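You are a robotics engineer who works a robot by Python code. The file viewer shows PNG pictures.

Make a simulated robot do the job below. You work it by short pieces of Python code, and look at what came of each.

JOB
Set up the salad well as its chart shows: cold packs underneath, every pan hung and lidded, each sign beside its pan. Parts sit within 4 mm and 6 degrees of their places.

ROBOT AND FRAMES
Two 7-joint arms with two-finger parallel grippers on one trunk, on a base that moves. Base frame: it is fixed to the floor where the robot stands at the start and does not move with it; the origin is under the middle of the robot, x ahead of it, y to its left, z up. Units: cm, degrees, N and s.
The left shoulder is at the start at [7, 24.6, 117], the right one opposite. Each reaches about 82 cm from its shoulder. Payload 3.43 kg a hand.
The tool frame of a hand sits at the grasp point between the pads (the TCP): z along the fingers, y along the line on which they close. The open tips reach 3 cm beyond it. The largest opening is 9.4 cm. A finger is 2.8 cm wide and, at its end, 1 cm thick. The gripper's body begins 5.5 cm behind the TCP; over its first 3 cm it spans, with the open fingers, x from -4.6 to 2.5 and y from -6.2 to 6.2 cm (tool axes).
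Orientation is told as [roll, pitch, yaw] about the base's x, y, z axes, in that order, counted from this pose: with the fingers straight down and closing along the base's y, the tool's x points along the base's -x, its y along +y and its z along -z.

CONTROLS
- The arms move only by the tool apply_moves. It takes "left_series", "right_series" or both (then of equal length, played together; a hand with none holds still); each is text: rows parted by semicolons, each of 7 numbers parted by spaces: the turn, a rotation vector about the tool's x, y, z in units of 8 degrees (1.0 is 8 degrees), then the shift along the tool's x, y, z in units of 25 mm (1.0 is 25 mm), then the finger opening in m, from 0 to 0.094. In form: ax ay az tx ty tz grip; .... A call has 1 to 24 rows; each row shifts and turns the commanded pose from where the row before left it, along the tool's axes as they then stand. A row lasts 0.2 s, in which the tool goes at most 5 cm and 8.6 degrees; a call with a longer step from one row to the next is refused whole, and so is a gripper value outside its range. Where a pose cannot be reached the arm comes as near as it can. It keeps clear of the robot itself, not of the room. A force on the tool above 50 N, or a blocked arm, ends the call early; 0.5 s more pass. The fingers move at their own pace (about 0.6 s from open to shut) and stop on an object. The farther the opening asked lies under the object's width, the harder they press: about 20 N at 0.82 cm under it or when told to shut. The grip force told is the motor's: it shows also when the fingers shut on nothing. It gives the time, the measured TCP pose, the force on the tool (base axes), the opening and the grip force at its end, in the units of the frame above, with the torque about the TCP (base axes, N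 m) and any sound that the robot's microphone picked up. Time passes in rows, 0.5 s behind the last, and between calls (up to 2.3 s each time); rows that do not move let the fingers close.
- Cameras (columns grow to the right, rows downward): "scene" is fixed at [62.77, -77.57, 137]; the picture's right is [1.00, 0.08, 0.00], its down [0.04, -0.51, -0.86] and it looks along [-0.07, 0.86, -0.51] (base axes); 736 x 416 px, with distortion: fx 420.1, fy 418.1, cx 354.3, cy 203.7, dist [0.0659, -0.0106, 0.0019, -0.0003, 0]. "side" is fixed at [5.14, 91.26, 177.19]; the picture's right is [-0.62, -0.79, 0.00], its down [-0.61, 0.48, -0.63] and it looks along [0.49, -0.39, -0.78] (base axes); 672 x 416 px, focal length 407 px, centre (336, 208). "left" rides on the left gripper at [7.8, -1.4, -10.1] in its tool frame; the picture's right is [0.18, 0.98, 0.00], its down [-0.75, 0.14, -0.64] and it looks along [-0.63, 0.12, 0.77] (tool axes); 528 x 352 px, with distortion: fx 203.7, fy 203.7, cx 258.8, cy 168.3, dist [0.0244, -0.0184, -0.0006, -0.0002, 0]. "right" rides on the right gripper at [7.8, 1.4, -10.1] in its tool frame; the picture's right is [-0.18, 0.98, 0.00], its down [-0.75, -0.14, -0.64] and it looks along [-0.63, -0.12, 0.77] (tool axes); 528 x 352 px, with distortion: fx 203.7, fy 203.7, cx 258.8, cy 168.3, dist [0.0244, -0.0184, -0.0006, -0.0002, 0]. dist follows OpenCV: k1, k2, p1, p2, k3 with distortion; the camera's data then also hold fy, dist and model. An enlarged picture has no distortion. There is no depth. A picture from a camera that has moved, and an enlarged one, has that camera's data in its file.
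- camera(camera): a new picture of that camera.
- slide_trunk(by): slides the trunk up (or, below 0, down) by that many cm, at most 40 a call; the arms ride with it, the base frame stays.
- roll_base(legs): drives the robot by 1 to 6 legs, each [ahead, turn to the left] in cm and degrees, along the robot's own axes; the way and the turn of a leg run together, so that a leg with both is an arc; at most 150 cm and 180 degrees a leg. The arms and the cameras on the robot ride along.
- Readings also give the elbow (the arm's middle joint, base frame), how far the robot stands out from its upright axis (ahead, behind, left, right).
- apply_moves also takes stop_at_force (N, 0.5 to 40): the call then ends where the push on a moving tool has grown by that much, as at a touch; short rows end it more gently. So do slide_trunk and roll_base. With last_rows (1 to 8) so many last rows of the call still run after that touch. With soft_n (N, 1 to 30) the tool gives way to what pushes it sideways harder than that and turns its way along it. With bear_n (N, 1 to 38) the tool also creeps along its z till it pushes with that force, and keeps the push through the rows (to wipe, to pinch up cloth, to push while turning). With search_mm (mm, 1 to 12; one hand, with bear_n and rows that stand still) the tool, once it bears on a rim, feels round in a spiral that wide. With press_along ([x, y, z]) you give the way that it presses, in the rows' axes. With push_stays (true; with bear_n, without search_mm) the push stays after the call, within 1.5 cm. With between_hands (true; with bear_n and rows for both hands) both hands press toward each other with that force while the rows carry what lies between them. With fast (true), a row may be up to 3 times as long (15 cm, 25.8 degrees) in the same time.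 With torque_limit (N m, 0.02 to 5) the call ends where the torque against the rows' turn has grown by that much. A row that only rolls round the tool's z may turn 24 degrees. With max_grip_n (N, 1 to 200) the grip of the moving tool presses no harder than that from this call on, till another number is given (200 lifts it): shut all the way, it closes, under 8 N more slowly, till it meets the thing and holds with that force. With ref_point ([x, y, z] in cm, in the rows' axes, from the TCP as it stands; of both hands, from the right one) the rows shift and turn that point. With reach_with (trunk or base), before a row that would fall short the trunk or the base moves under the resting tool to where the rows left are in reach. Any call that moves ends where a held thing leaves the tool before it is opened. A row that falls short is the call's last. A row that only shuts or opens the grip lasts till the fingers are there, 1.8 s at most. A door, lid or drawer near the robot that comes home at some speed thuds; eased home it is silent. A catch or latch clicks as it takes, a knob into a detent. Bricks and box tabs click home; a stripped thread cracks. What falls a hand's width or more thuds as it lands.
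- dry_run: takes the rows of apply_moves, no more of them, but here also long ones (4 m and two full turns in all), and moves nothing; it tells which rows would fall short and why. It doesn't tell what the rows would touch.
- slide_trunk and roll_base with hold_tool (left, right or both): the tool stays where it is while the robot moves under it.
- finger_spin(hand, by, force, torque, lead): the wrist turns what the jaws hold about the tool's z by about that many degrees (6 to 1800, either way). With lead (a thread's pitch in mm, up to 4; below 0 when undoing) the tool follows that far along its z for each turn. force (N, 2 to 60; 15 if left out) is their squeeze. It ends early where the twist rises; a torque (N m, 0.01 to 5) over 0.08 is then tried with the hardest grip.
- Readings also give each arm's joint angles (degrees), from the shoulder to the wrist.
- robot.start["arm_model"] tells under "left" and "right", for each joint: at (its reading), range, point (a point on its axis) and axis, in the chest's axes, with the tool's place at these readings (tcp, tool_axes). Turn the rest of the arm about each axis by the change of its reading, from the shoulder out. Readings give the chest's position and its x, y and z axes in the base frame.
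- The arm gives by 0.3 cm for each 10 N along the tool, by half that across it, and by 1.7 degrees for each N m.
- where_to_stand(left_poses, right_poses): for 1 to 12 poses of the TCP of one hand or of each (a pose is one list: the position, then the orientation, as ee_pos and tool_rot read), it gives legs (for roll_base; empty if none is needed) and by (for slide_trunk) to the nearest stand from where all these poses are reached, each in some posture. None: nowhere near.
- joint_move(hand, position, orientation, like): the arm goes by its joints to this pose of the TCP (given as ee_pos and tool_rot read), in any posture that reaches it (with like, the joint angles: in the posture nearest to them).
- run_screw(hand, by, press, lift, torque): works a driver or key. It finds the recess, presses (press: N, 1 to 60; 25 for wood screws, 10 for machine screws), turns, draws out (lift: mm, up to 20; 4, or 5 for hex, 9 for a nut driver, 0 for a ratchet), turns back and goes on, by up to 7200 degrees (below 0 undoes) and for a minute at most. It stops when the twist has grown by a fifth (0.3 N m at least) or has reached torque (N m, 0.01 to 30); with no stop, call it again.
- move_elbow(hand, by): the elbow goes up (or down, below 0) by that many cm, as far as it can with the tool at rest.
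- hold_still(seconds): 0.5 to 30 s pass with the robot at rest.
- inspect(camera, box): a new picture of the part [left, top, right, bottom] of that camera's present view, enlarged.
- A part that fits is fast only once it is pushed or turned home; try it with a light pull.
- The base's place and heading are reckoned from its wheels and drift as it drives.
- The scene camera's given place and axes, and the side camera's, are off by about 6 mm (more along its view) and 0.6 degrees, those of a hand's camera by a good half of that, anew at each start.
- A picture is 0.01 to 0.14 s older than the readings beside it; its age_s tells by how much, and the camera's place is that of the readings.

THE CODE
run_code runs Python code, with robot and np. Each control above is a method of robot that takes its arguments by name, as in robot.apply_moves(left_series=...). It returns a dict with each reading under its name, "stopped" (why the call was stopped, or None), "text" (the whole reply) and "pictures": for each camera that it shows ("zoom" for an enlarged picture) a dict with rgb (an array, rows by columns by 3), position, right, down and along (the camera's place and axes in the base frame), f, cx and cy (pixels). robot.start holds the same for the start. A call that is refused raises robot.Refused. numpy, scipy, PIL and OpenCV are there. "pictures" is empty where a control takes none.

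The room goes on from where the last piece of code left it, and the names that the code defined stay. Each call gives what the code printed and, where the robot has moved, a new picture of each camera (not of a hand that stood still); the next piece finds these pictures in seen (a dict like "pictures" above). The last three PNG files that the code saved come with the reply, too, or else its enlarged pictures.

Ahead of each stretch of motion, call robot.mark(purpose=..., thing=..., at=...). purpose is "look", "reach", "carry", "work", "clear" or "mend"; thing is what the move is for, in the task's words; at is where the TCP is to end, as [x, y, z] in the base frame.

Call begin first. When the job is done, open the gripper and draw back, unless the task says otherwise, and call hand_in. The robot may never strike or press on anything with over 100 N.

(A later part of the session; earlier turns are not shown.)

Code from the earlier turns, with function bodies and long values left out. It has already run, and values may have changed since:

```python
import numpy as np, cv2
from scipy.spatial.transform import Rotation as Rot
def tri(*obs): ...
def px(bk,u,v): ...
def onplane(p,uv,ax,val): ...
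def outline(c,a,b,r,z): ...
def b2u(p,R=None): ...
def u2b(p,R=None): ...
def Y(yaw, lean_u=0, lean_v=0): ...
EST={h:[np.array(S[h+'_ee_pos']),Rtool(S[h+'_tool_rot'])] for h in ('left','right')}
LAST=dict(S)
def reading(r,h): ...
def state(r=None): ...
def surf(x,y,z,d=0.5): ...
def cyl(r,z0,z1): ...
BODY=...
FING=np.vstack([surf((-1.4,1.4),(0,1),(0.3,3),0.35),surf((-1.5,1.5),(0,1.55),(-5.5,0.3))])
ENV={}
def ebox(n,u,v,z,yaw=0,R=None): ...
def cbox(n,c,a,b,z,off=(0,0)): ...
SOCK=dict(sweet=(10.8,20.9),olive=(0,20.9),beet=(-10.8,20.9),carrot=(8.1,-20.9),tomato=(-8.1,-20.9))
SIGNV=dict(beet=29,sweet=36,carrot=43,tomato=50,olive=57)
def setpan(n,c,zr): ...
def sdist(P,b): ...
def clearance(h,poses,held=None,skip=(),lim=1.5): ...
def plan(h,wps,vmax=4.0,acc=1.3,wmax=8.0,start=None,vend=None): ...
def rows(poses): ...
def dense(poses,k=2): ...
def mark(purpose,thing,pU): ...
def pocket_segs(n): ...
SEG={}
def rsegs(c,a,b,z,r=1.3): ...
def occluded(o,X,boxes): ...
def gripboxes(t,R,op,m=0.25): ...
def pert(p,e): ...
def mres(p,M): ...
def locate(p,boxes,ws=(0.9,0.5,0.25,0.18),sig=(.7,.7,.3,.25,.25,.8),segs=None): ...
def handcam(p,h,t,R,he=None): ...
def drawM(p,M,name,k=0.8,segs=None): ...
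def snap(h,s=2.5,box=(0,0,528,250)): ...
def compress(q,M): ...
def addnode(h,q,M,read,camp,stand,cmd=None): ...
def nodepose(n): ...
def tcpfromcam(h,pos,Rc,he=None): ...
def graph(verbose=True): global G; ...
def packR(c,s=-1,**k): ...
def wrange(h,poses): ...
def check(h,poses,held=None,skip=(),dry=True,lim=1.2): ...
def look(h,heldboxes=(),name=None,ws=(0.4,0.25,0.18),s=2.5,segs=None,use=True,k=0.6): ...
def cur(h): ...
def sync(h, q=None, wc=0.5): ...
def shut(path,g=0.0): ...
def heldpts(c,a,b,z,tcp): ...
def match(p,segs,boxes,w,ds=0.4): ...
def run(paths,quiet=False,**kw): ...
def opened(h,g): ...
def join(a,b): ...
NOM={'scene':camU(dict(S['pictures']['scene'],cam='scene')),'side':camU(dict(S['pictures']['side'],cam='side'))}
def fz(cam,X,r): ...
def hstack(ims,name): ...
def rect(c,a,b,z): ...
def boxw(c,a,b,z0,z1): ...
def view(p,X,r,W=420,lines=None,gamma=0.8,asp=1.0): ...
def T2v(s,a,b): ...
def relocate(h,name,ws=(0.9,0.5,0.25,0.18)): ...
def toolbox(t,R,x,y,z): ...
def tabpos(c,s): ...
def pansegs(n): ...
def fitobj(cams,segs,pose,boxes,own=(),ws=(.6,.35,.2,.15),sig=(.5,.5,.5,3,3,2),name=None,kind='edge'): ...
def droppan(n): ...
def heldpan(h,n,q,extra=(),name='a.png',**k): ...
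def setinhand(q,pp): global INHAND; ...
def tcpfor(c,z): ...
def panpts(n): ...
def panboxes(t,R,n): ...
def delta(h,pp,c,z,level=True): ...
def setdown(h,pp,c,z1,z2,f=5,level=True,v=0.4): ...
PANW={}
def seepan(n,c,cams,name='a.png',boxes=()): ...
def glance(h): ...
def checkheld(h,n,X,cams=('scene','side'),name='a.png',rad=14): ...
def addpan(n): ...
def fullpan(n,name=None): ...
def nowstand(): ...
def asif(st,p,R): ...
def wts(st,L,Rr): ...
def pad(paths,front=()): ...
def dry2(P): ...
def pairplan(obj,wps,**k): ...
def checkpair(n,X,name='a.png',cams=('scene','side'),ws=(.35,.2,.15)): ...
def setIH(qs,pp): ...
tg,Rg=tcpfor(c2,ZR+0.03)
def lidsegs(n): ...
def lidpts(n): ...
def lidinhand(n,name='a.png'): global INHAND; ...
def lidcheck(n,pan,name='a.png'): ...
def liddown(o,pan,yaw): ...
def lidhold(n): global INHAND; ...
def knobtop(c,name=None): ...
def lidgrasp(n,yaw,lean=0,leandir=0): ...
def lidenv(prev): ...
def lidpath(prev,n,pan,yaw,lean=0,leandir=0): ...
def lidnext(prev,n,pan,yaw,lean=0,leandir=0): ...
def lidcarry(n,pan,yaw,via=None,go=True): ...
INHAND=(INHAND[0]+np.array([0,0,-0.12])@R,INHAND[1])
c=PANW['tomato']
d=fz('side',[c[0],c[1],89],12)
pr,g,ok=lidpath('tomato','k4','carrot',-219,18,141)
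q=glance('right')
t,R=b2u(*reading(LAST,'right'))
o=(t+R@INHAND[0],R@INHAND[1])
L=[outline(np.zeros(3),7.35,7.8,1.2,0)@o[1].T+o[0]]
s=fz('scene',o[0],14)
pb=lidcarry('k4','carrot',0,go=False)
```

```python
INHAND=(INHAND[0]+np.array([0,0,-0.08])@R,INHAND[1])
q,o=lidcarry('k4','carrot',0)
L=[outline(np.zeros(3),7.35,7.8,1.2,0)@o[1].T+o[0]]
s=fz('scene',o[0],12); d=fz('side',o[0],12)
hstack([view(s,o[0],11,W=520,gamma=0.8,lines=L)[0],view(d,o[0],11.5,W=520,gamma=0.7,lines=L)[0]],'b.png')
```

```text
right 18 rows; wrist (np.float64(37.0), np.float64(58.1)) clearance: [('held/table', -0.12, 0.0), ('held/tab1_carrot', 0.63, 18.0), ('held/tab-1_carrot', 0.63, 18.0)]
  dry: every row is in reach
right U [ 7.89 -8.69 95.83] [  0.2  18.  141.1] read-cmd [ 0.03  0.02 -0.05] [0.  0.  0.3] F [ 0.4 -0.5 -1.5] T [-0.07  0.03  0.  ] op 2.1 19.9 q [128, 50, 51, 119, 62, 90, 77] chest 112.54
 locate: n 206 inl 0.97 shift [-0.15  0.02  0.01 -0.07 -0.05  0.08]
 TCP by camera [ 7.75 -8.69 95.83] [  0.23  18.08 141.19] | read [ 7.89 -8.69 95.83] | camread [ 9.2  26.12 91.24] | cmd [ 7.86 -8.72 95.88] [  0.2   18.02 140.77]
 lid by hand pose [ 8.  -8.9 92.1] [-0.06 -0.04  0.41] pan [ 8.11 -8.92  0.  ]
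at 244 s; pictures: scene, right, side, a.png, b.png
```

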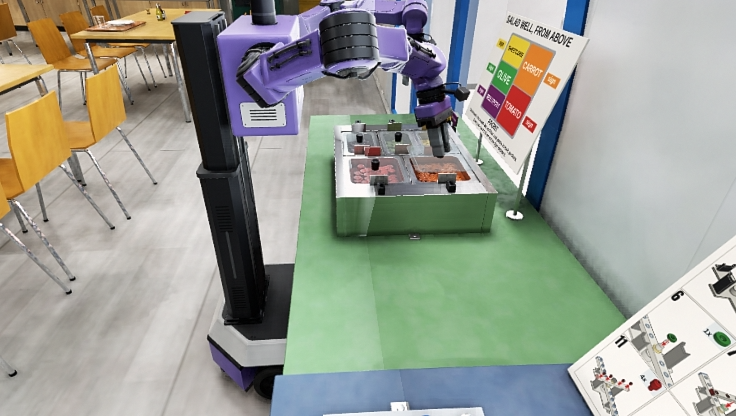

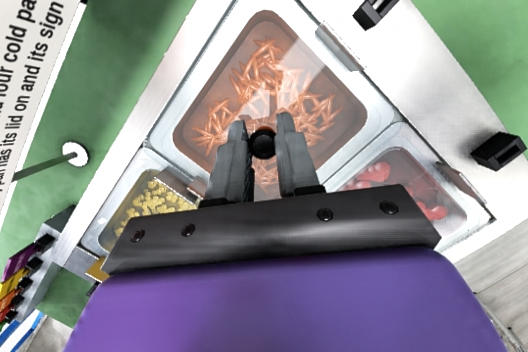

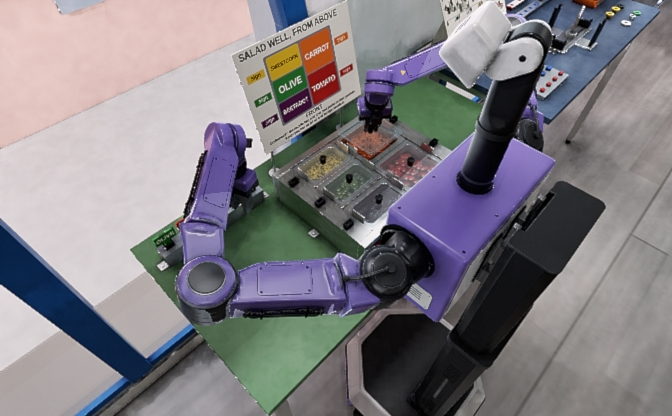

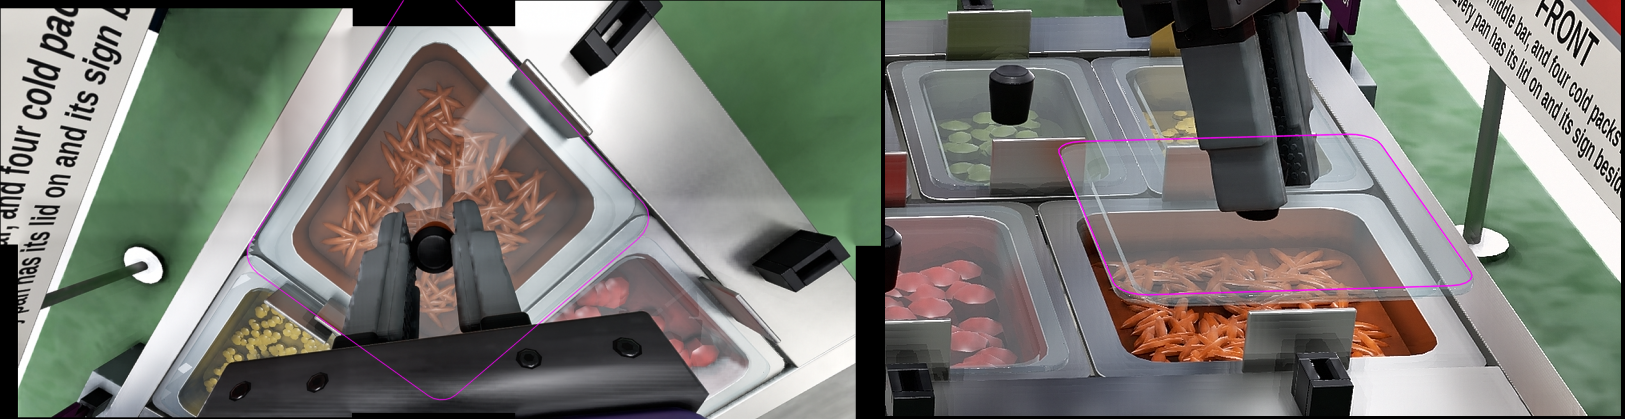

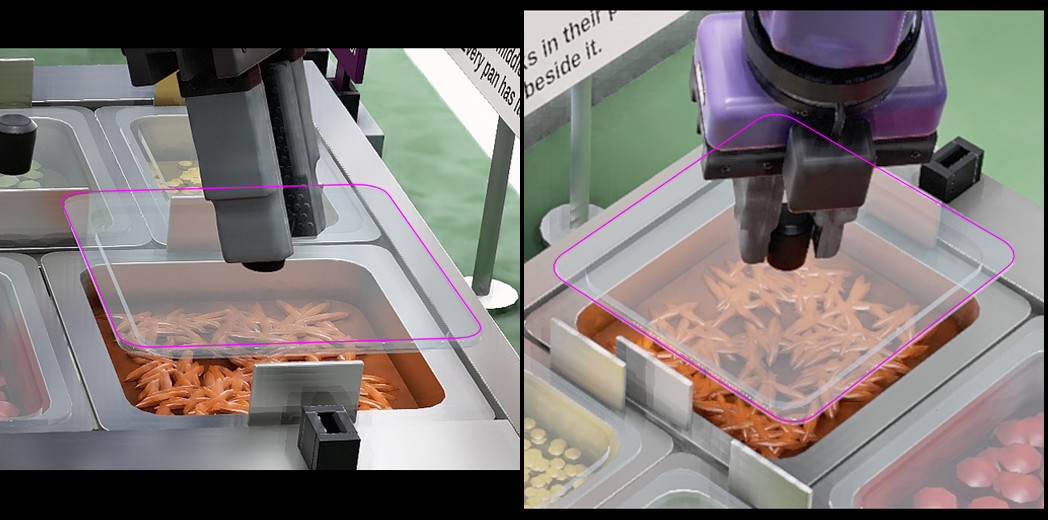

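```python
z=liddown(o,'carrot',0)
c=PANW['carrot']
s=fz('scene',[c[0],c[1],89.5],12); d=fz('side',[c[0],c[1],89],12)
hstack([view(s,[c[0],c[1],89.5],11,W=560,gamma=0.9)[0],view(d,[c[0],c[1],89],11.5,W=560,gamma=0.8)[0]],'a.png')
for k in ['rack','sign_beet','rsock_beet','sign_olive','rsock_olive','sock_beet','sock_carrot','chart','post1','deckL','wallB']: print(k,ENV[k][0],ENV[k][1],ENV[k][2][0])
print(SOCK,SIGNV)
for h in BODY: print(h,{k:(P.min(0),P.max(0)) for k,P in BODY[h].items()})
print(FING.min(0),FING.max(0))
```

```text
right U [ 7.89 -8.84 92.87] [  0.2  18.1 140.6] read-cmd [-0.04 -0.11 -0.01] [-0.  -0.1  0.2] F [-0.5 -0.1  0.5] T [ 0.1  -0.1  -0.04] op 2.1 20.1 q [124, 49, 50, 119, 60, 87, 81] chest 112.53
  | stopped in row 9 (right hand): the force on the tool changed by as much as was asked; the commanded pose now lies on the row's line, as far along as the tool got
 went down 3.00 -> object z 89.10
 flange z by reading 89.14
rack [22.   43.   80.75] [ 2.   17.    2.75] [ 1. -0.  0.]
sign_beet [22.23 29.   88.17] [0.33 3.   1.67] [ 1. -0.  0.]
rsock_beet [22.  29.  84.4] [0.8 1.4 0.9] [ 1. -0.  0.]
sign_olive [22.08 57.   88.17] [0.47 3.   1.67] [ 1. -0.  0.]
rsock_olive [22.  57.  84.4] [0.8 1.4 0.9] [ 1. -0.  0.]
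sock_beet [-10.8   20.9   89.78] [0.8  1.4  0.88] [ 1. -0.  0.]
sock_carrot [  8.1  -20.9   89.78] [0.8  1.4  0.88] [ 1. -0.  0.]
chart [ 26.9   0.  107. ] [ 0.35 21.   15.  ] [0.97 0.   0.26]
post1 [27.15 16.   92.5 ] [ 0.65  0.6  14.5 ] [ 1. -0.  0.]
deckL [ 0.   20.43 83.48] [18.5   2.57  5.48] [ 1. -0.  0.]
wallB [17.43  0.   83.48] [ 1.07 23.    5.48] [ 1. -0.  0.]
{'sweet': (10.8, 20.9), 'olive': (0, 20.9), 'beet': (-10.8, 20.9), 'carrot': (8.1, -20.9), 'tomato': (-8.1, -20.9)} {'beet': 29, 'sweet': 36, 'carrot': 43, 'tomato': 50, 'olive': 57}
left {'rail': (array([ -2.5,  -4.9, -10.5]), array([ 2.5,  4.9, -5.5])), 'box': (array([ -4.7,  -2.7, -10. ]), array([-2.5,  2.7, -6.1])), 'ring': (array([ -3.8,  -3.8, -14.5]), array([  3.8,   3.8, -10.5])), 'wrist': (array([ -5.8,  -5.8, -24. ]), array([  5.8,   5.8, -15. ])), 'cam': (array([  3.5,  -2.9, -13. ]), array([ 9.8,  0.1, -9.7]))}
right {'rail': (array([ -2.5,  -4.9, -10.5]), array([ 2.5,  4.9, -5.5])), 'box': (array([ -4.7,  -2.7, -10. ]), array([-2.5,  2.7, -6.1])), 'ring': (array([ -3.8,  -3.8, -14.5]), array([  3.8,   3.8, -10.5])), 'wrist': (array([ -5.8,  -5.8, -24. ]), array([  5.8,   5.8, -15. ])), 'cam': (array([  3.5,  -0.1, -13. ]), array([ 9.8,  2.9, -9.7]))}
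[-1.5  0.  -5.5] [1.5  1.55 3.  ]
at 247 s; pictures: scene, right, side, a.png
```

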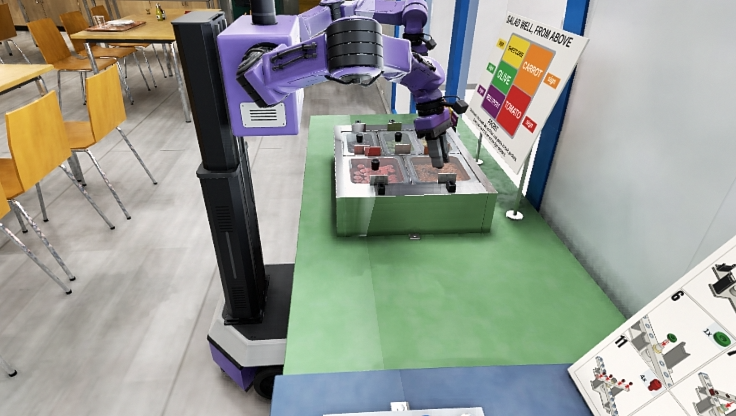

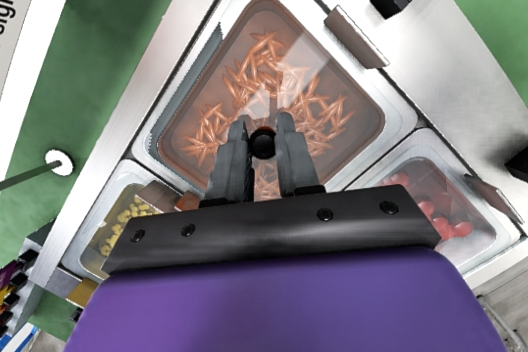

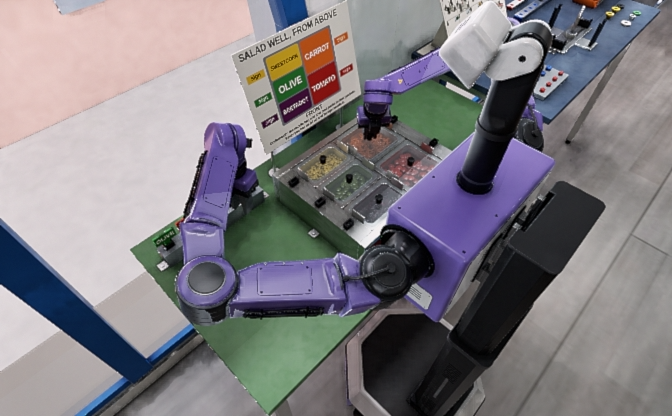

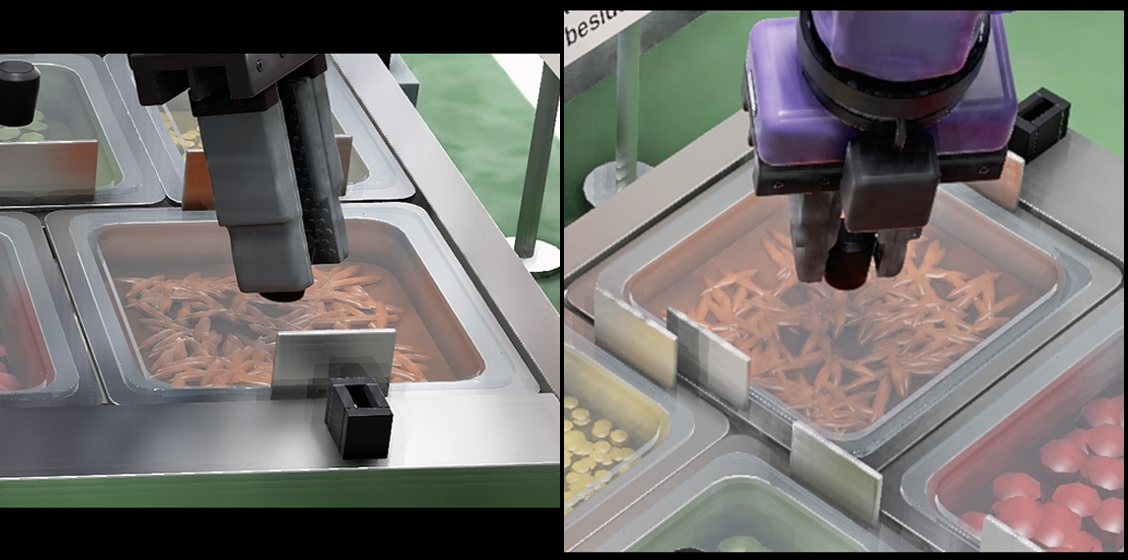

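```python
lidenv('carrot')
print({h:[j['range'] for j in robot.start['arm_model'][h]['joints']] if isinstance(robot.start['arm_model'][h],dict) and 'joints' in robot.start['arm_model'][h] else robot.start['arm_model'][h] for h in ('left',)})
qL=look('left',use=False,name='b.png',k=0.9)
ims=[]
for cam,X,r in (('scene',[22.2,43,87],8),('side',[22.2,56,87],7),('side',[22.2,32,85],7)):
    p=fz(cam,X,r); ims.append(view(p,X,r,W=500,gamma=0.7)[0])
hstack(ims,'a.png')
print(NOM['scene']['position'],NOM['side']['position'])
```

```text
{'left': {'at': [168.34, 22.17, 15.34, 110.87, -5.0, -77.32, 45.41], 'range': [[-66.0, 170.0], [-23.0, 147.0], [-147.0, 147.0], [2.0, 144.0], [-164.0, 164.0], [-164.0, 164.0], [-172.0, 172.0]], 'point': [[6.99, 17.7, 0.01], [6.99, 24.63, 0.01], [8.61, 27.9, 7.89], [15.26, 34.82, 25.98], [25.73, 31.72, 23.97], [44.72, 23.46, 14.56], [44.73, 23.46, 9.06]], 'axis': [[0.0, -1.0, 0.0], [-0.9794, 0.0, 0.2019], [-0.187, -0.3774, -0.907], [0.1856, 0.8931, -0.4098], [-0.8348, 0.3633, 0.4137], [-0.6168, -0.6087, 0.4991], [-0.0014, -0.0004, 1.0]], 'slides': [False, False, False, False, False, False, False], 'tcp': [44.75, 23.47, -4.44], 'tool_axes': [[-1.0, -0.001, -0.0014], [-0.001, 1.0, 0.0004], [0.0014, 0.0004, -1.0]]}}
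 locate: n 82 inl 0.99 shift [-0.01  0.02 -0.01 -0.02  0.    0.09]
 TCP by camera [  8.21  39.91 100.13] [ -0.09  -0.08 109.69] | read [  8.22  39.9  100.14] | camread [ 9.2  26.12 91.24] | cmd [  8.  40. 100.] [  0.   0. 110.]
[ -18.78 -105.31  136.92] [-53.    69.64 176.87]
at 247 s; pictures: b.png, a.png
```

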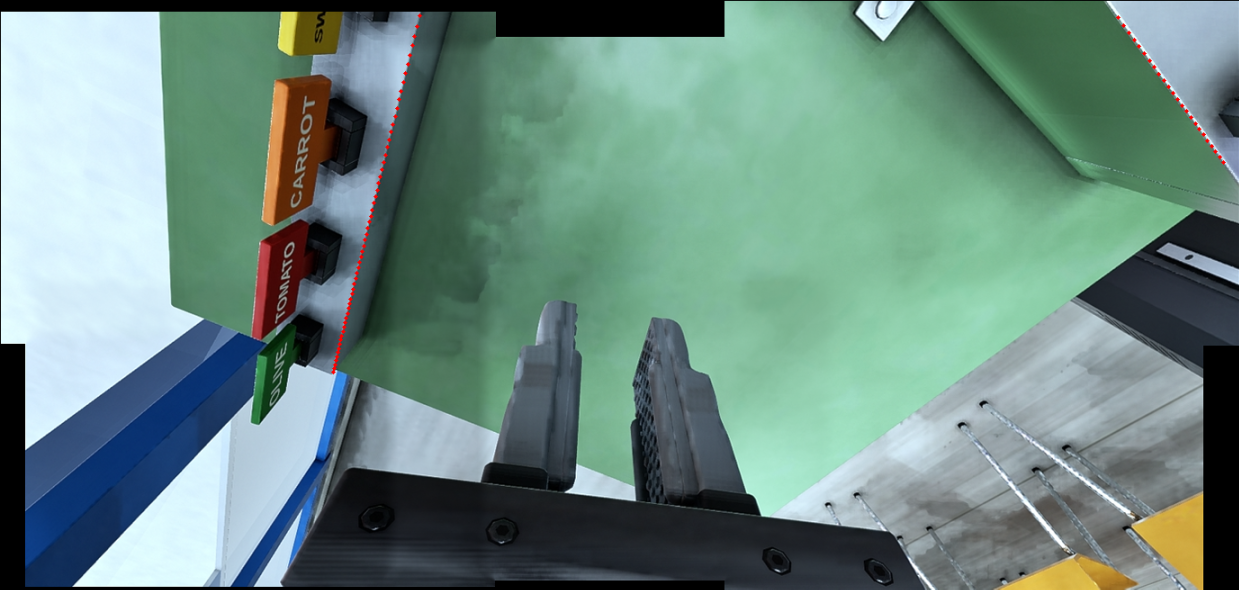

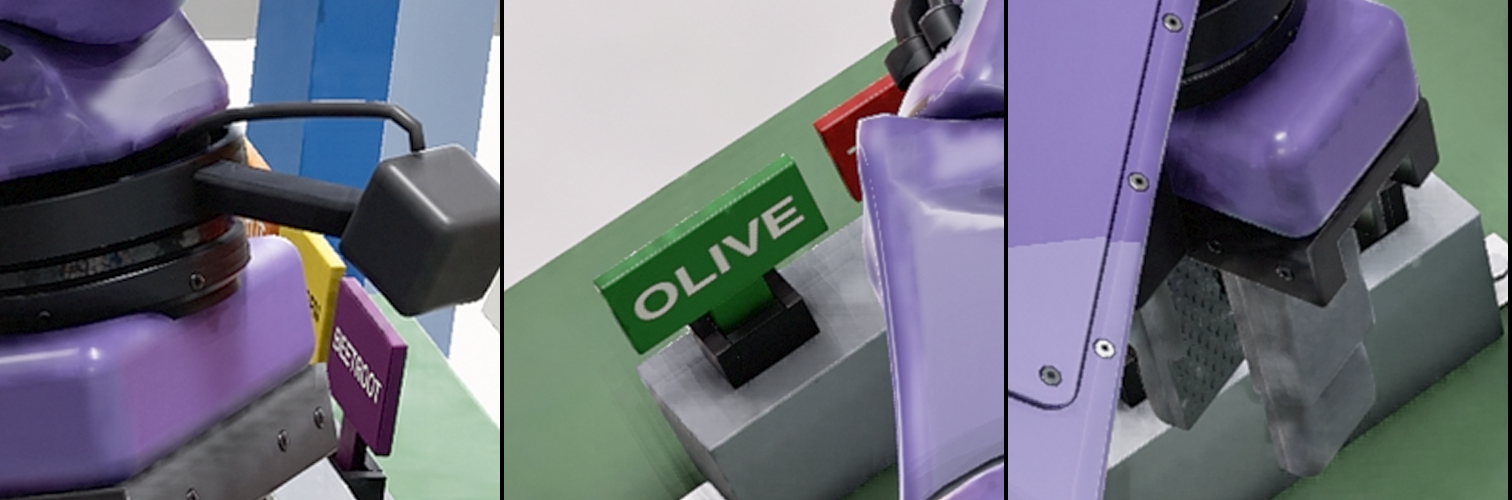

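```python
def sockl(c,z0=88.95,z1=90.65,a=0.775,b=1.35):
    f=lambda a,b,z:np.array([[c[0]+x*a,c[1]+y*b,z] for x,y in((1,1),(1,-1),(-1,-1),(-1,1),(1,1))])
    return [f(a,b,z1),f(a,b,z0),f(0.36,0.85,z1)]
ims=[];SV={}
for n in ('beet','olive','sweet','carrot','tomato'):
    X=[*SOCK[n],90]
    col=[]
    for cam in ('scene','side'):
        p=fz(cam,X,3); im,bk=view(p,X,2.2,W=310,gamma=0.5,lines=sockl(SOCK[n])); col.append(im); SV[n,cam]=(p,bk)
    ims.append(np.vstack(col))
hstack(ims,'a.png')
ims=[view(qL,[22,v,85.5],3,W=400,gamma=0.5,lines=sockl((22,v),83.5,85.2))[0] for v in (43,50,57)]
hstack(ims,'b.png')
```

```text
at 247 s; pictures: a.png, b.png
```

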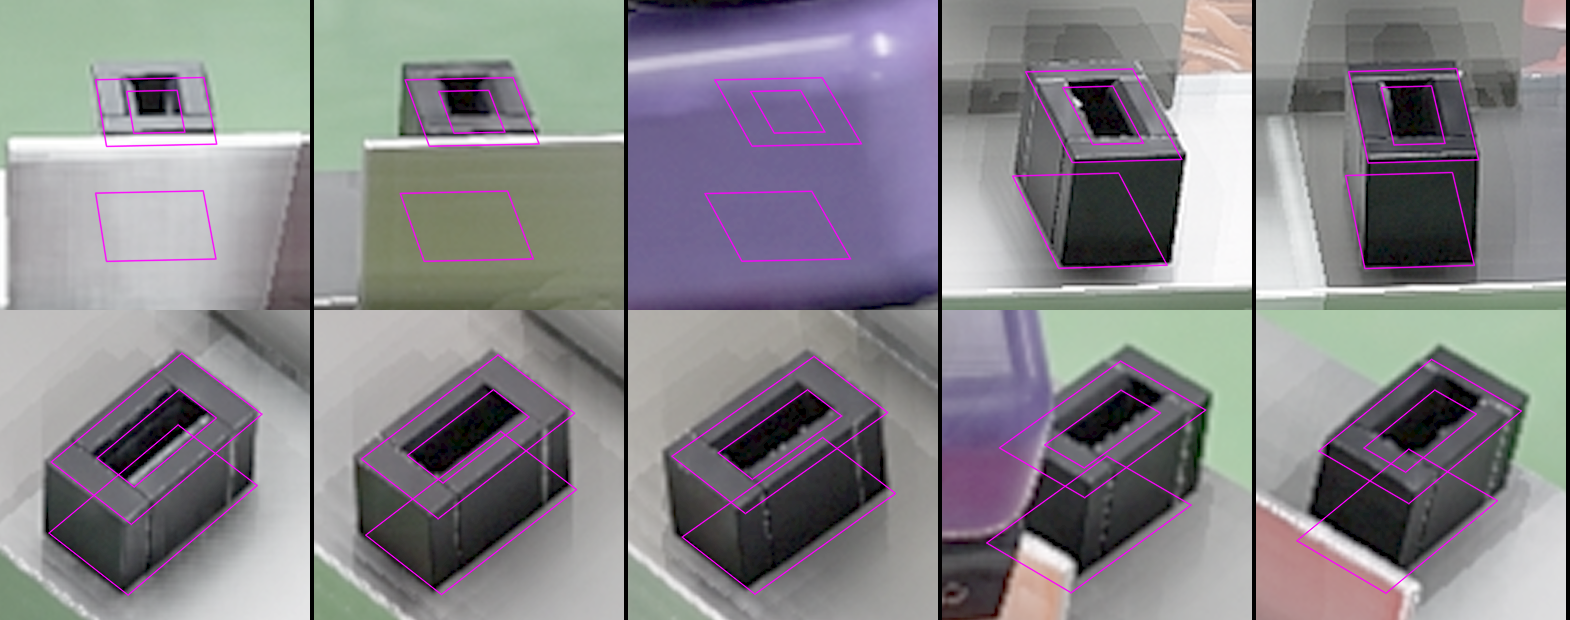

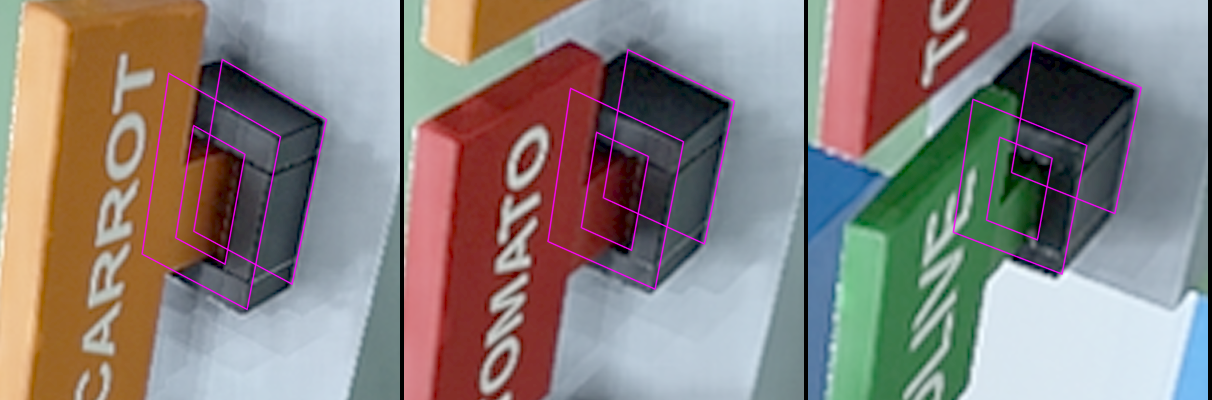

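```python
pk={'beet':((153,97),(154.5,125)),'olive':((157.5,98),(151,123)),'carrot':((164,111),(168.5,104.5)),'tomato':((158,111),(171,108))}
for n,(a,b) in pk.items():
    print(n,tri((SV[n,'scene'][0],px(SV[n,'scene'][1],*a)),(SV[n,'side'][0],px(SV[n,'side'][1],*b))))
print('sweet',onplane(SV['sweet','side'][0],px(SV['sweet','side'][1],148,121),2,90.78))
qR=look('right',[(np.array([8.1,-8.9,89.]),np.array([7.6,8.1,0.5]),np.eye(3))],use=False)
ims=[view(qR,[*SOCK[n],90],2.5,W=400,gamma=0.45,lines=sockl((SOCK[n][0],-21.05),88.95,90.75))[0] for n in ('carrot','tomato')]
hstack(ims,'a.png')
print({k:(v[0],len(v[1])) for k,v in SEG.items()})
```

```text
beet (array([-10.83,  20.99,  90.83]), [0.0, 0.0])
olive (array([-0.01, 20.98, 90.81]), [0.02, 0.02])
carrot (array([  8.1 , -21.05,  90.8 ]), [0.01, 0.01])
tomato (array([ -8.09, -21.03,  90.78]), [0.01, 0.01])
sweet [10.78 20.98 90.78]
 locate: n 214 inl 0.97 shift [-0.06  0.03 -0.13  0.15 -0.05  0.05]
 TCP by camera [ 7.84 -8.78 92.75] [  0.05  18.05 140.61] | read [ 7.89 -8.84 92.87] | camread [ 9.2  26.12 91.24] | cmd [ 7.93 -8.74 92.88] [  0.2   18.02 140.37]
{'pockFL': ('blue', 6), 'pockFR': ('blue', 6), 'pockBL': ('blue', 6), 'pockBR': ('blue', 6), 'wellout': ('edge', 4), 'rack': ('edge', 2), 'ledge': ('edge', 6), 'deck': ('edge', 4), 'bar': ('edge', 2)}
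at 247 s; pictures: a.png
```

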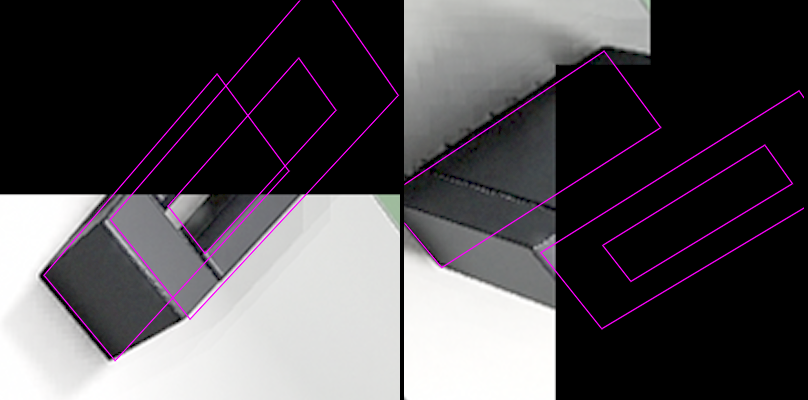

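```python
SOCK={'sweet':(10.8,21.0),'olive':(0,21.0),'beet':(-10.8,21.0),'carrot':(8.1,-21.0),'tomato':(-8.1,-21.0)}
for n,c in SOCK.items(): ebox('sock_'+n,(c[0]-.78,c[0]+.78),(c[1]-1.35,c[1]+1.35),(88.95,90.8))
sync('left',qL); sync('right')
def signgrasp(n,lean=0,off=1.0,zg=88.9):
    R=Y(90,0,lean); return np.array([22.0,SIGNV[n]+off,zg])-1.5*R[:,2],R
g,Rg=signgrasp('beet',10,1.2)
pl=plan('left',[(g-7*Rg[:,2],Rg,None,4),(g,None,None)],vmax=3.6,acc=1.1,vend=0.6)
o_=opened('right',4.0); t,R,_=o_[0]
pr=join(o_,plan('right',[(t-7*R[:,2],None,4.0,4),([0,-30,113],Y(155),4.0)],start=o_[-1],vmax=4.2,acc=1.4))
check('left',pl); check('right',pr)
P=pad({'left':pl,'right':pr},front=('left',)); dry2(P); print(g)
# later stands for the right-hand sockets
for hd in (-18,-22,-26,-30):
    st=nowstand().copy(); st[2]=hd
    for lean in (0,10):
        out=[]
        for n in ('carrot','tomato'):
            R=Y(90,0,lean); p=np.array([SOCK[n][0],SOCK[n][1]+1.0,96.5])-1.5*R[:,2]; pa,Ra=asif(st,p,R); out.append(wrange('left',[(pa,Ra,0)])[0])
        print(hd,lean,out)
```

```text
left 11 rows; wrist (np.float64(42.4), np.float64(56.0)) clearance: [('fing/sign_beet', 0.65, 11.0)]
  dry: every row is in reach
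right 13 rows; wrist (np.float64(35.5), np.float64(43.0)) clearance: [('fing/knob_carrot', -0.98, 0.0), ('fing/lid_carrot', 0.48, 1.0), ('fing/pan_carrot', 0.8, 1.0), ('fing/panb_carrot', 1.05, 1.0)]
  dry: every row is in reach
  dry: every row is in reach
[22.   30.46 90.38]
-18 0 [np.float64(64.9), np.float64(58.0)]
-18 10 [np.float64(61.9), np.float64(54.7)]
-22 0 [np.float64(63.3), np.float64(56.6)]
-22 10 [np.float64(60.3), np.float64(53.2)]
-26 0 [np.float64(61.6), np.float64(55.1)]
-26 10 [np.float64(58.6), np.float64(51.7)]
-30 0 [np.float64(59.9), np.float64(53.6)]
-30 10 [np.float64(56.8), np.float64(50.2)]
at 247 s; pictures: scene, side
```

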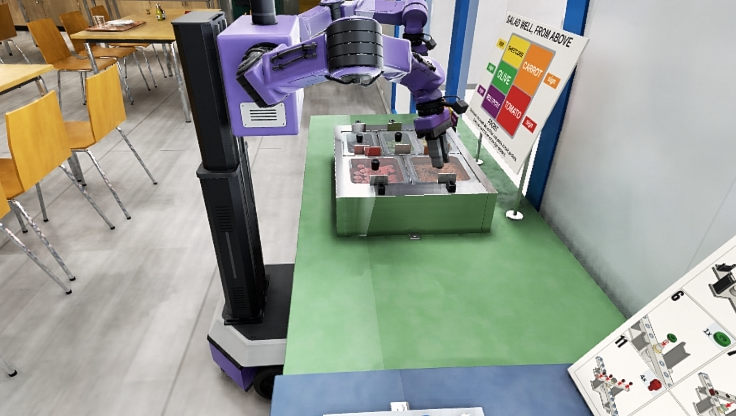

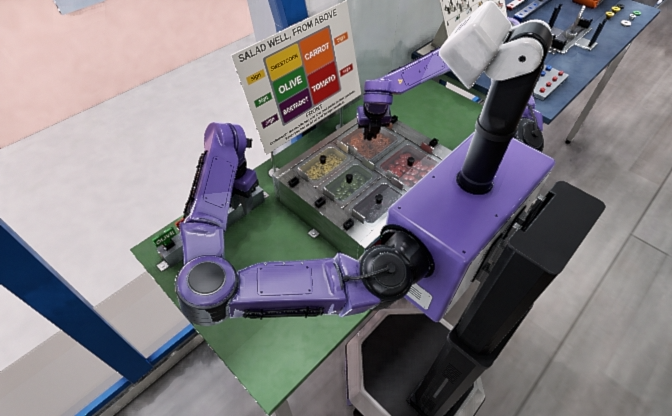

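```python
mark('clear','lid of the carrot pan',pr[-1][0]); r=run({'right':pr})
mark('reach','beetroot sign',g); r=run({'left':pl})
qL=look('left',use=False,name='b.png',k=0.8)
t,R=qL['tcpU']
s=fz('scene',[22,29,88.5],6); d=fz('side',[22,29,88.5],6)
L=sockl((22,29),83.5,85.3)
hstack([view(s,[22,29,88],5,W=480,gamma=0.7,lines=L)[0],view(d,[22,29,88],5,W=480,gamma=0.7,lines=L)[0],view(qL,[22,29,87.5],4,W=480,gamma=0.6,lines=L)[0]],'a.png')
```

```text
right U [ -0.13 -29.89 112.94] [ -0.2   0.1 155.1] read-cmd [-0.13  0.11 -0.06] [ 0.1 -0.2  0.1] F [ 0.8 -0.5  0. ] T [0.   0.03 0.01] op 4.01 0.1 q [160, 83, 48, 105, 42, 152, -16] chest 112.5
left U [22.15 30.36 90.18] [ 0.2  9.8 90. ] read-cmd [ 0.15 -0.1  -0.2 ] [ 0.2  0.2 -0. ] F [0.7 0.1 0.5] T [0.   0.01 0.03] op 2.39 0.0 q [91, 28, 81, 64, 75, 93, -85] chest 112.5
 locate: n 57 inl 1.00 shift [0.01 0.02 0.05 0.11 0.05 0.11]
 TCP by camera [22.14 30.4  90.24] [ 0.25  9.69 90.12] | read [22.15 30.36 90.18] | camread [ 9.2  26.12 91.24] | cmd [22.   30.46 90.38] [ 0. 10. 90.]
at 253 s; pictures: scene, right, left, side, b.png, a.png
```

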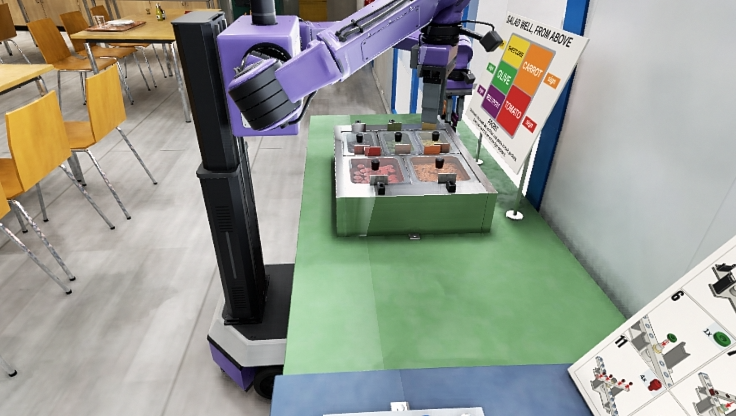

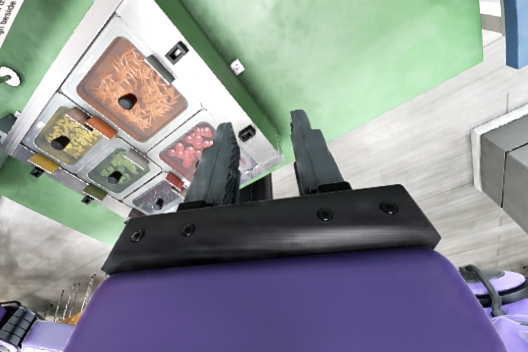

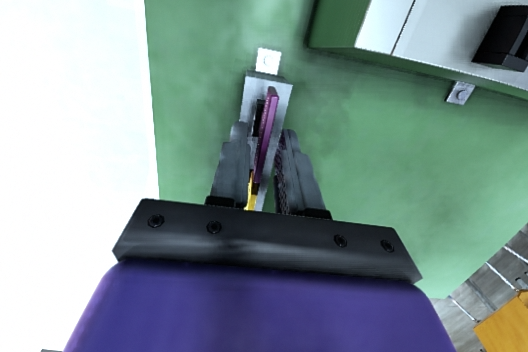

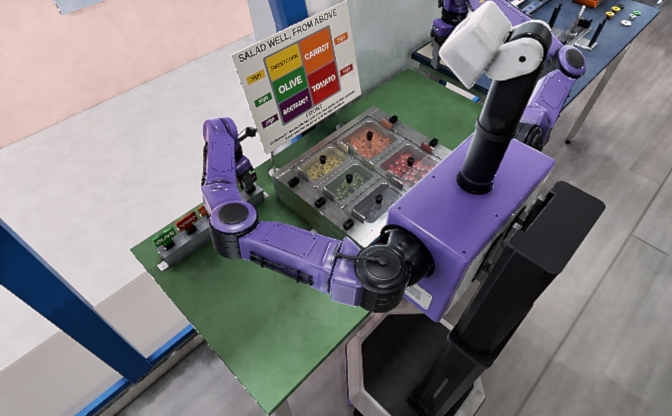

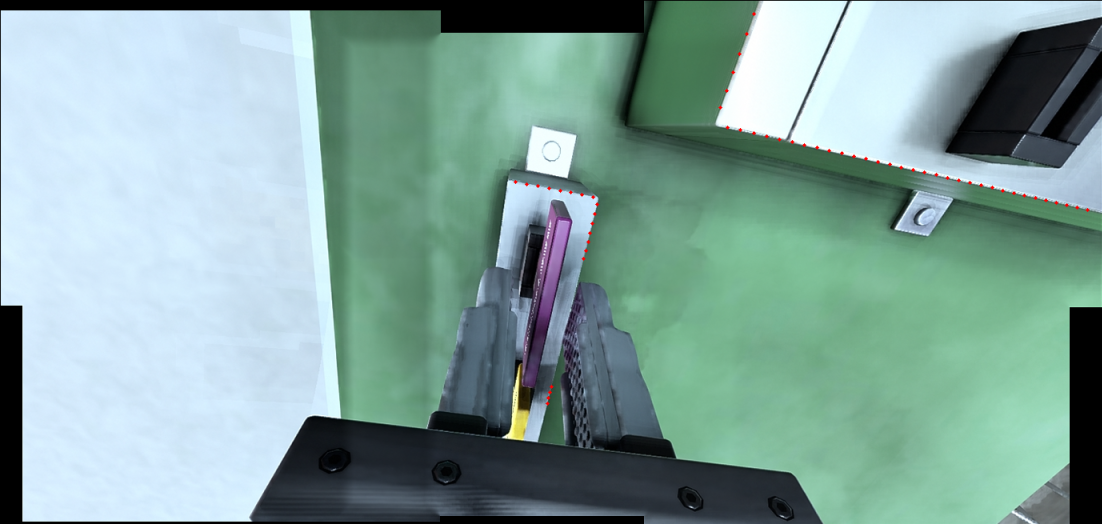

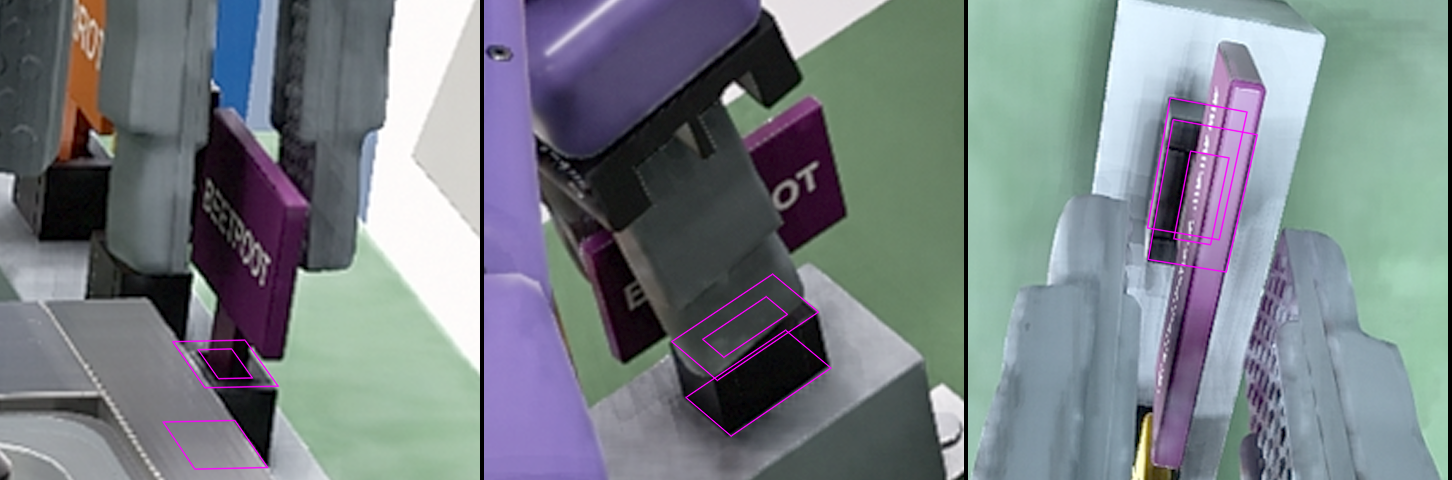

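```python
SNAME={'beet':'beetroot sign','olive':'olive sign','sweet':'sweetcorn sign','carrot':'carrot sign','tomato':'tomato sign'}
def signpts(): return np.vstack([surf((-.25,.25),(-3,3),(3.0,6.3),.5),surf((-.25,.25),(-.75,.75),(0,3.0),.3)])@INHAND[1].T+INHAND[0]
def signclose(n,q):
    global INHAND
    tc,Rc=q['tcpU']; t,R,g0=cur('left'); du=22.0-tc[0]; t2=t+[du,0,0]
    r=run({'left':[(t,R,g0),(t2,R,0.0)]}); assert 0.15<r['left_opening']<0.7 and not r['stopped'],r['left_opening']
    ta=tc+[du,0,0]; d=(np.array([22.0,SIGNV[n],83.5])-ta)@Rc; d[1]=0
    Rs=Rc.T; yy=np.array([0,-1.,0]); zz=Rs[:,2]-yy*(yy@Rs[:,2]); zz/=np.linalg.norm(zz)
    INHAND=(d,np.c_[yy,np.cross(zz,yy),zz]); EST['left']=list(u2b(ta,Rc)); ENV.pop('sign_'+n,None); print(' in hand',d)
def signpath(n,zc=92.6,hover=91.5,via=()):
    t,R,_=cur('left'); tg,Rg=tcpfor((*SOCK[n],0),hover); dz=tg[2]-hover
    w=[([t[0],t[1],zc+dz],R,None,min(5,zc-83.5-2.8))]+[([*v_[:2],v_[2]+dz],Rg,None,8) for v_ in via]+[([tg[0],tg[1],max(zc,hover+1.8)+dz],Rg,None,2.0),(tg,None,None)]
    pb=plan('left',w,vmax=4.3,acc=1.0,vend=0.6)
    ok=check('left',pb,signpts()); k=[i for i,p in enumerate(dense(pb)) if p[0][2]-t[2]>2.3][0]; cl=clearance('left',dense(pb)[k:],signpts(),lim=1); print(cl)
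    D=dense(pb,10); print(' sideways in rack',max(np.linalg.norm(p[0][:2]-t[:2]) for p in D[:len(D)//2] if p[0][2]-t[2]<2.1))
    return pb,tg,ok and len(pb)<=25 and all(d>0.3 for _,(d,i) in cl)
signclose('beet',qL)
pb,tg,ok=signpath('beet'); print(ok,tg)
assert ok
mark('carry',SNAME['beet'],tg-[0,0,2.5]); r=run({'left':pb})
```

```text
left U [22.01 30.41 90.26] [-0.   9.7 90.1] read-cmd [ 0.15 -0.05 -0.12] [0.3 0.  0.1] F [ 1.9 -0.4  0.1] T [-0.02 -0.06  0.02] op 0.83 19.6 q [91, 29, 81, 64, 75, 93, -84] chest 112.5
Traceback (most recent call last):
  File "code118", line 17, in <module>
    signclose('beet',qL)
    ~~~~~~~~~^^^^^^^^^^^
  File "code118", line 6, in signclose
    r=run({'left':[(t,R,g0),(t2,R,0.0)]}); assert 0.15<r['left_opening']<0.7 and not r['stopped'],r['left_opening']
                                                  ^^^^^^^^^^^^^^^^^^^^^^^^^^^^^^^^^^^^^^^^^^^^^^^
AssertionError: 0.83
at 253 s; pictures: scene, left, side
```

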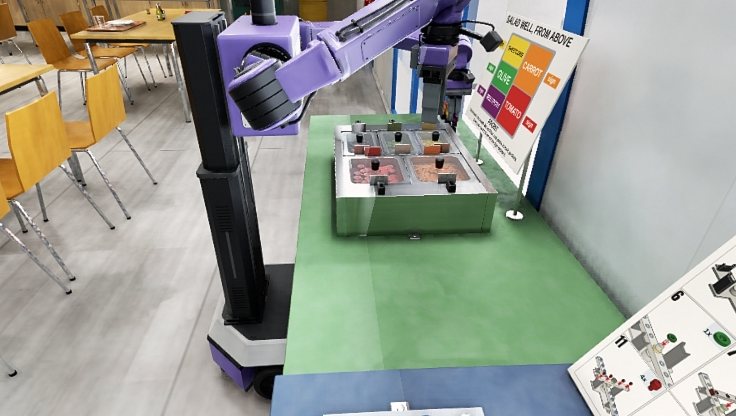

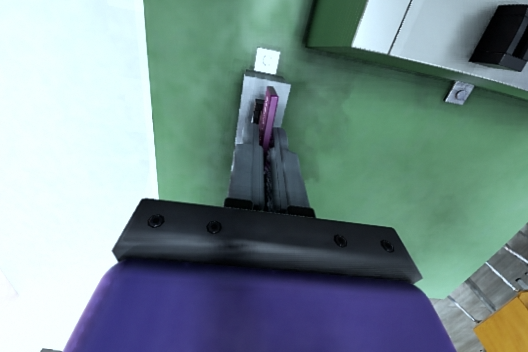

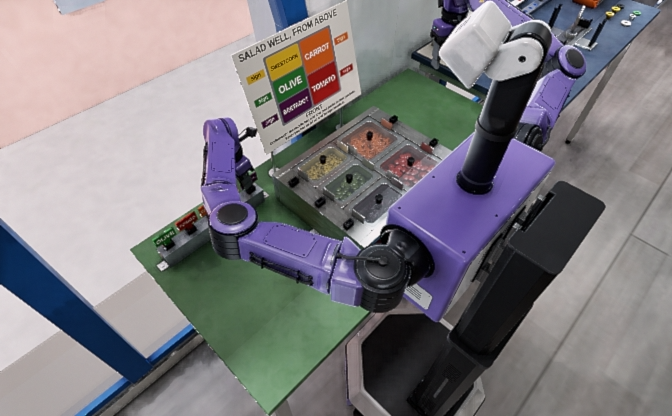

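```python
rr=robot.camera(camera='left'); print({k:v for k,v in rr.items() if k not in('pictures','text')}); print(rr['text'][:600])
qL2=look('left',use=False)
z_=robot.inspect(camera='left',box=[200,70,332,158])['pictures']['zoom']
s=fz('scene',[22,29,88.5],6); d=fz('side',[22,29,88.5],6)
hstack([view(s,[22,29,88],4,W=480,gamma=0.7)[0],view(d,[22,29,88],4.5,W=480,gamma=0.7)[0],view(qL2,[22,29,88.5],3,W=480,gamma=0.7)[0]],'a.png')
```

```text
{'stopped': None, 'taken': ''}
taken
 locate: n 54 inl 1.00 shift [-0.02 -0.03  0.    0.08  0.05  0.05]
 TCP by camera [21.97 30.4  90.28] [ 0.05  9.62 90.16] | read [22.01 30.41 90.26] | camread [ 9.2  26.12 91.24] | cmd [21.86 30.46 90.38] [ 0. 10. 90.]
at 253 s; pictures: a.png
```

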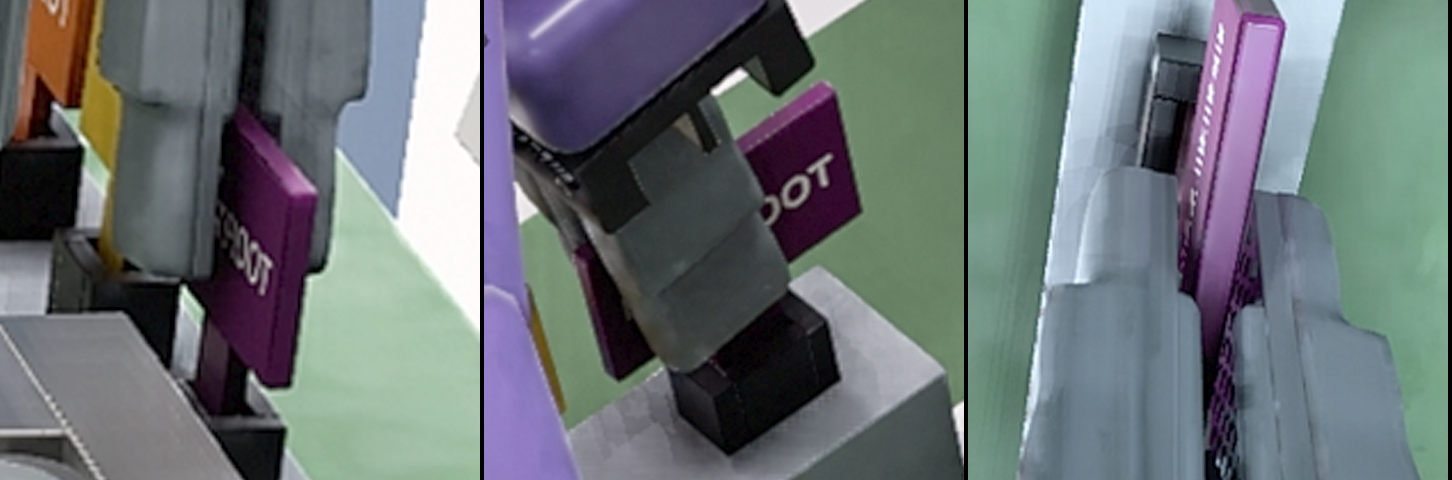

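```python
def signhold(n,ta,Rc):
    global INHAND
    d=(np.array([22.0,SIGNV[n],83.5])-ta)@Rc; d[1]=0
    Rs=Rc.T; yy=np.array([0,-1.,0]); zz=Rs[:,2]-yy*(yy@Rs[:,2]); zz/=np.linalg.norm(zz)
    INHAND=(d,np.c_[yy,np.cross(zz,yy),zz]); EST['left']=list(u2b(ta,Rc)); ENV.pop('sign_'+n,None); print(' in hand',d)
def signclose(n,q):
    tc,Rc=q['tcpU']; t,R,g0=cur('left'); du=22.0-tc[0]; t2=t+[du,0,0]
    r=run({'left':[(t,R,g0),(t2,R,0.0)]}); assert 0.15<r['left_opening']<1.0 and not r['stopped'],r['left_opening']
    signhold(n,tc+[du,0,0],Rc)
signhold('beet',*qL2['tcpU'])
pb,tg,ok=signpath('beet'); print(ok,tg)
assert ok
mark('carry',SNAME['beet'],tg-[0,0,2.5]); r=run({'left':pb})
def signlines(o): 
    f=lambda P:np.array(P,float)@o[1].T+o[0]
    return [f([(x,-.75,3),(x,-.75,0),(x,.75,0),(x,.75,3),(x,3,3),(x,3,6.3),(x,-3,6.3),(x,-3,3),(x,-.75,3)]) for x in (-.25,.25)]
def signlook(n,loc=True):
    t,R=b2u(*reading(LAST,'left')); o=(t+R@INHAND[0],R@INHAND[1]); c=SOCK[n]
    q=look('left',[(o[0]+[0,0,3.2],np.array([.5,3.2,3.4]),o[1])],ws=(.35,.22,.15),use=False) if loc else glance('left')
    t,R=q['tcpU']; o=(t+R@INHAND[0],R@INHAND[1]); print(' post tip by hand pose',o[0],Rot.from_matrix(o[1]).as_euler('xyz',degrees=True),'socket',c)
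    X=[c[0],c[1],91.6]; s=fz('scene',X,4); d=fz('side',X,4); L=signlines(o)+sockl(c,88.95,90.8)
    V=[view(p,X,2.2,W=400,gamma=0.5) for p in (s,d,q)]
    cv2.imwrite('tmp.png',np.zeros((2,2),np.uint8)); import os; os.remove('tmp.png')
    hstack([np.vstack([v[0],view(p,X,2.2,W=400,gamma=0.5,lines=L)[0]]) for v,p in zip(V,(s,d,q))],'a.png')
    return q,o,[(p,v[1]) for p,v in zip((s,d,q),V)]
q,o,VV=signlook('beet')
```

```text
in hand [0.25 0.   6.91]
left 16 rows; wrist (np.float64(26.6), np.float64(56.0)) clearance: [('held/rsock_beet', -0.65, 1.0), ('held/rack', -0.0, 0.0), ('held/sock_beet', 0.7, 16.0), ('held/sign_sweet', 1.0, 2.0), ('fing/sign_sweet', 1.15, 0.0)]
  dry: every row is in reach
[(('held', 'sock_beet'), (0.7, 27))]
 sideways in rack 0.0
True [-10.8   22.4   98.28]
left U [-10.95  22.55  98.38] [ 0.2  9.8 90. ] read-cmd [-0.15  0.16  0.11] [-0.2  0.2 -0. ] F [-0.1 -0.4 -0.1] T [-0.02  0.03 -0.03] op 0.83 20.5 q [102, 51, 91, 141, 73, 97, -30] chest 112.06
 locate: n 241 inl 0.99 shift [ 0.02 -0.02 -0.08  0.06 -0.26 -0.  ]
 TCP by camera [-10.88  22.55  98.3 ] [-0.06  9.74 89.96] | read [-10.95  22.55  98.38] | camread [ 9.2  26.12 91.24] | cmd [-10.8   22.4   98.28] [-0.    9.62 90.  ]
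 post tip by hand pose [-10.87  21.14  91.52] [-0.11 -0.06 -0.03] socket (-10.8, 21.0)
at 257 s; pictures: scene, left, side, a.png
```

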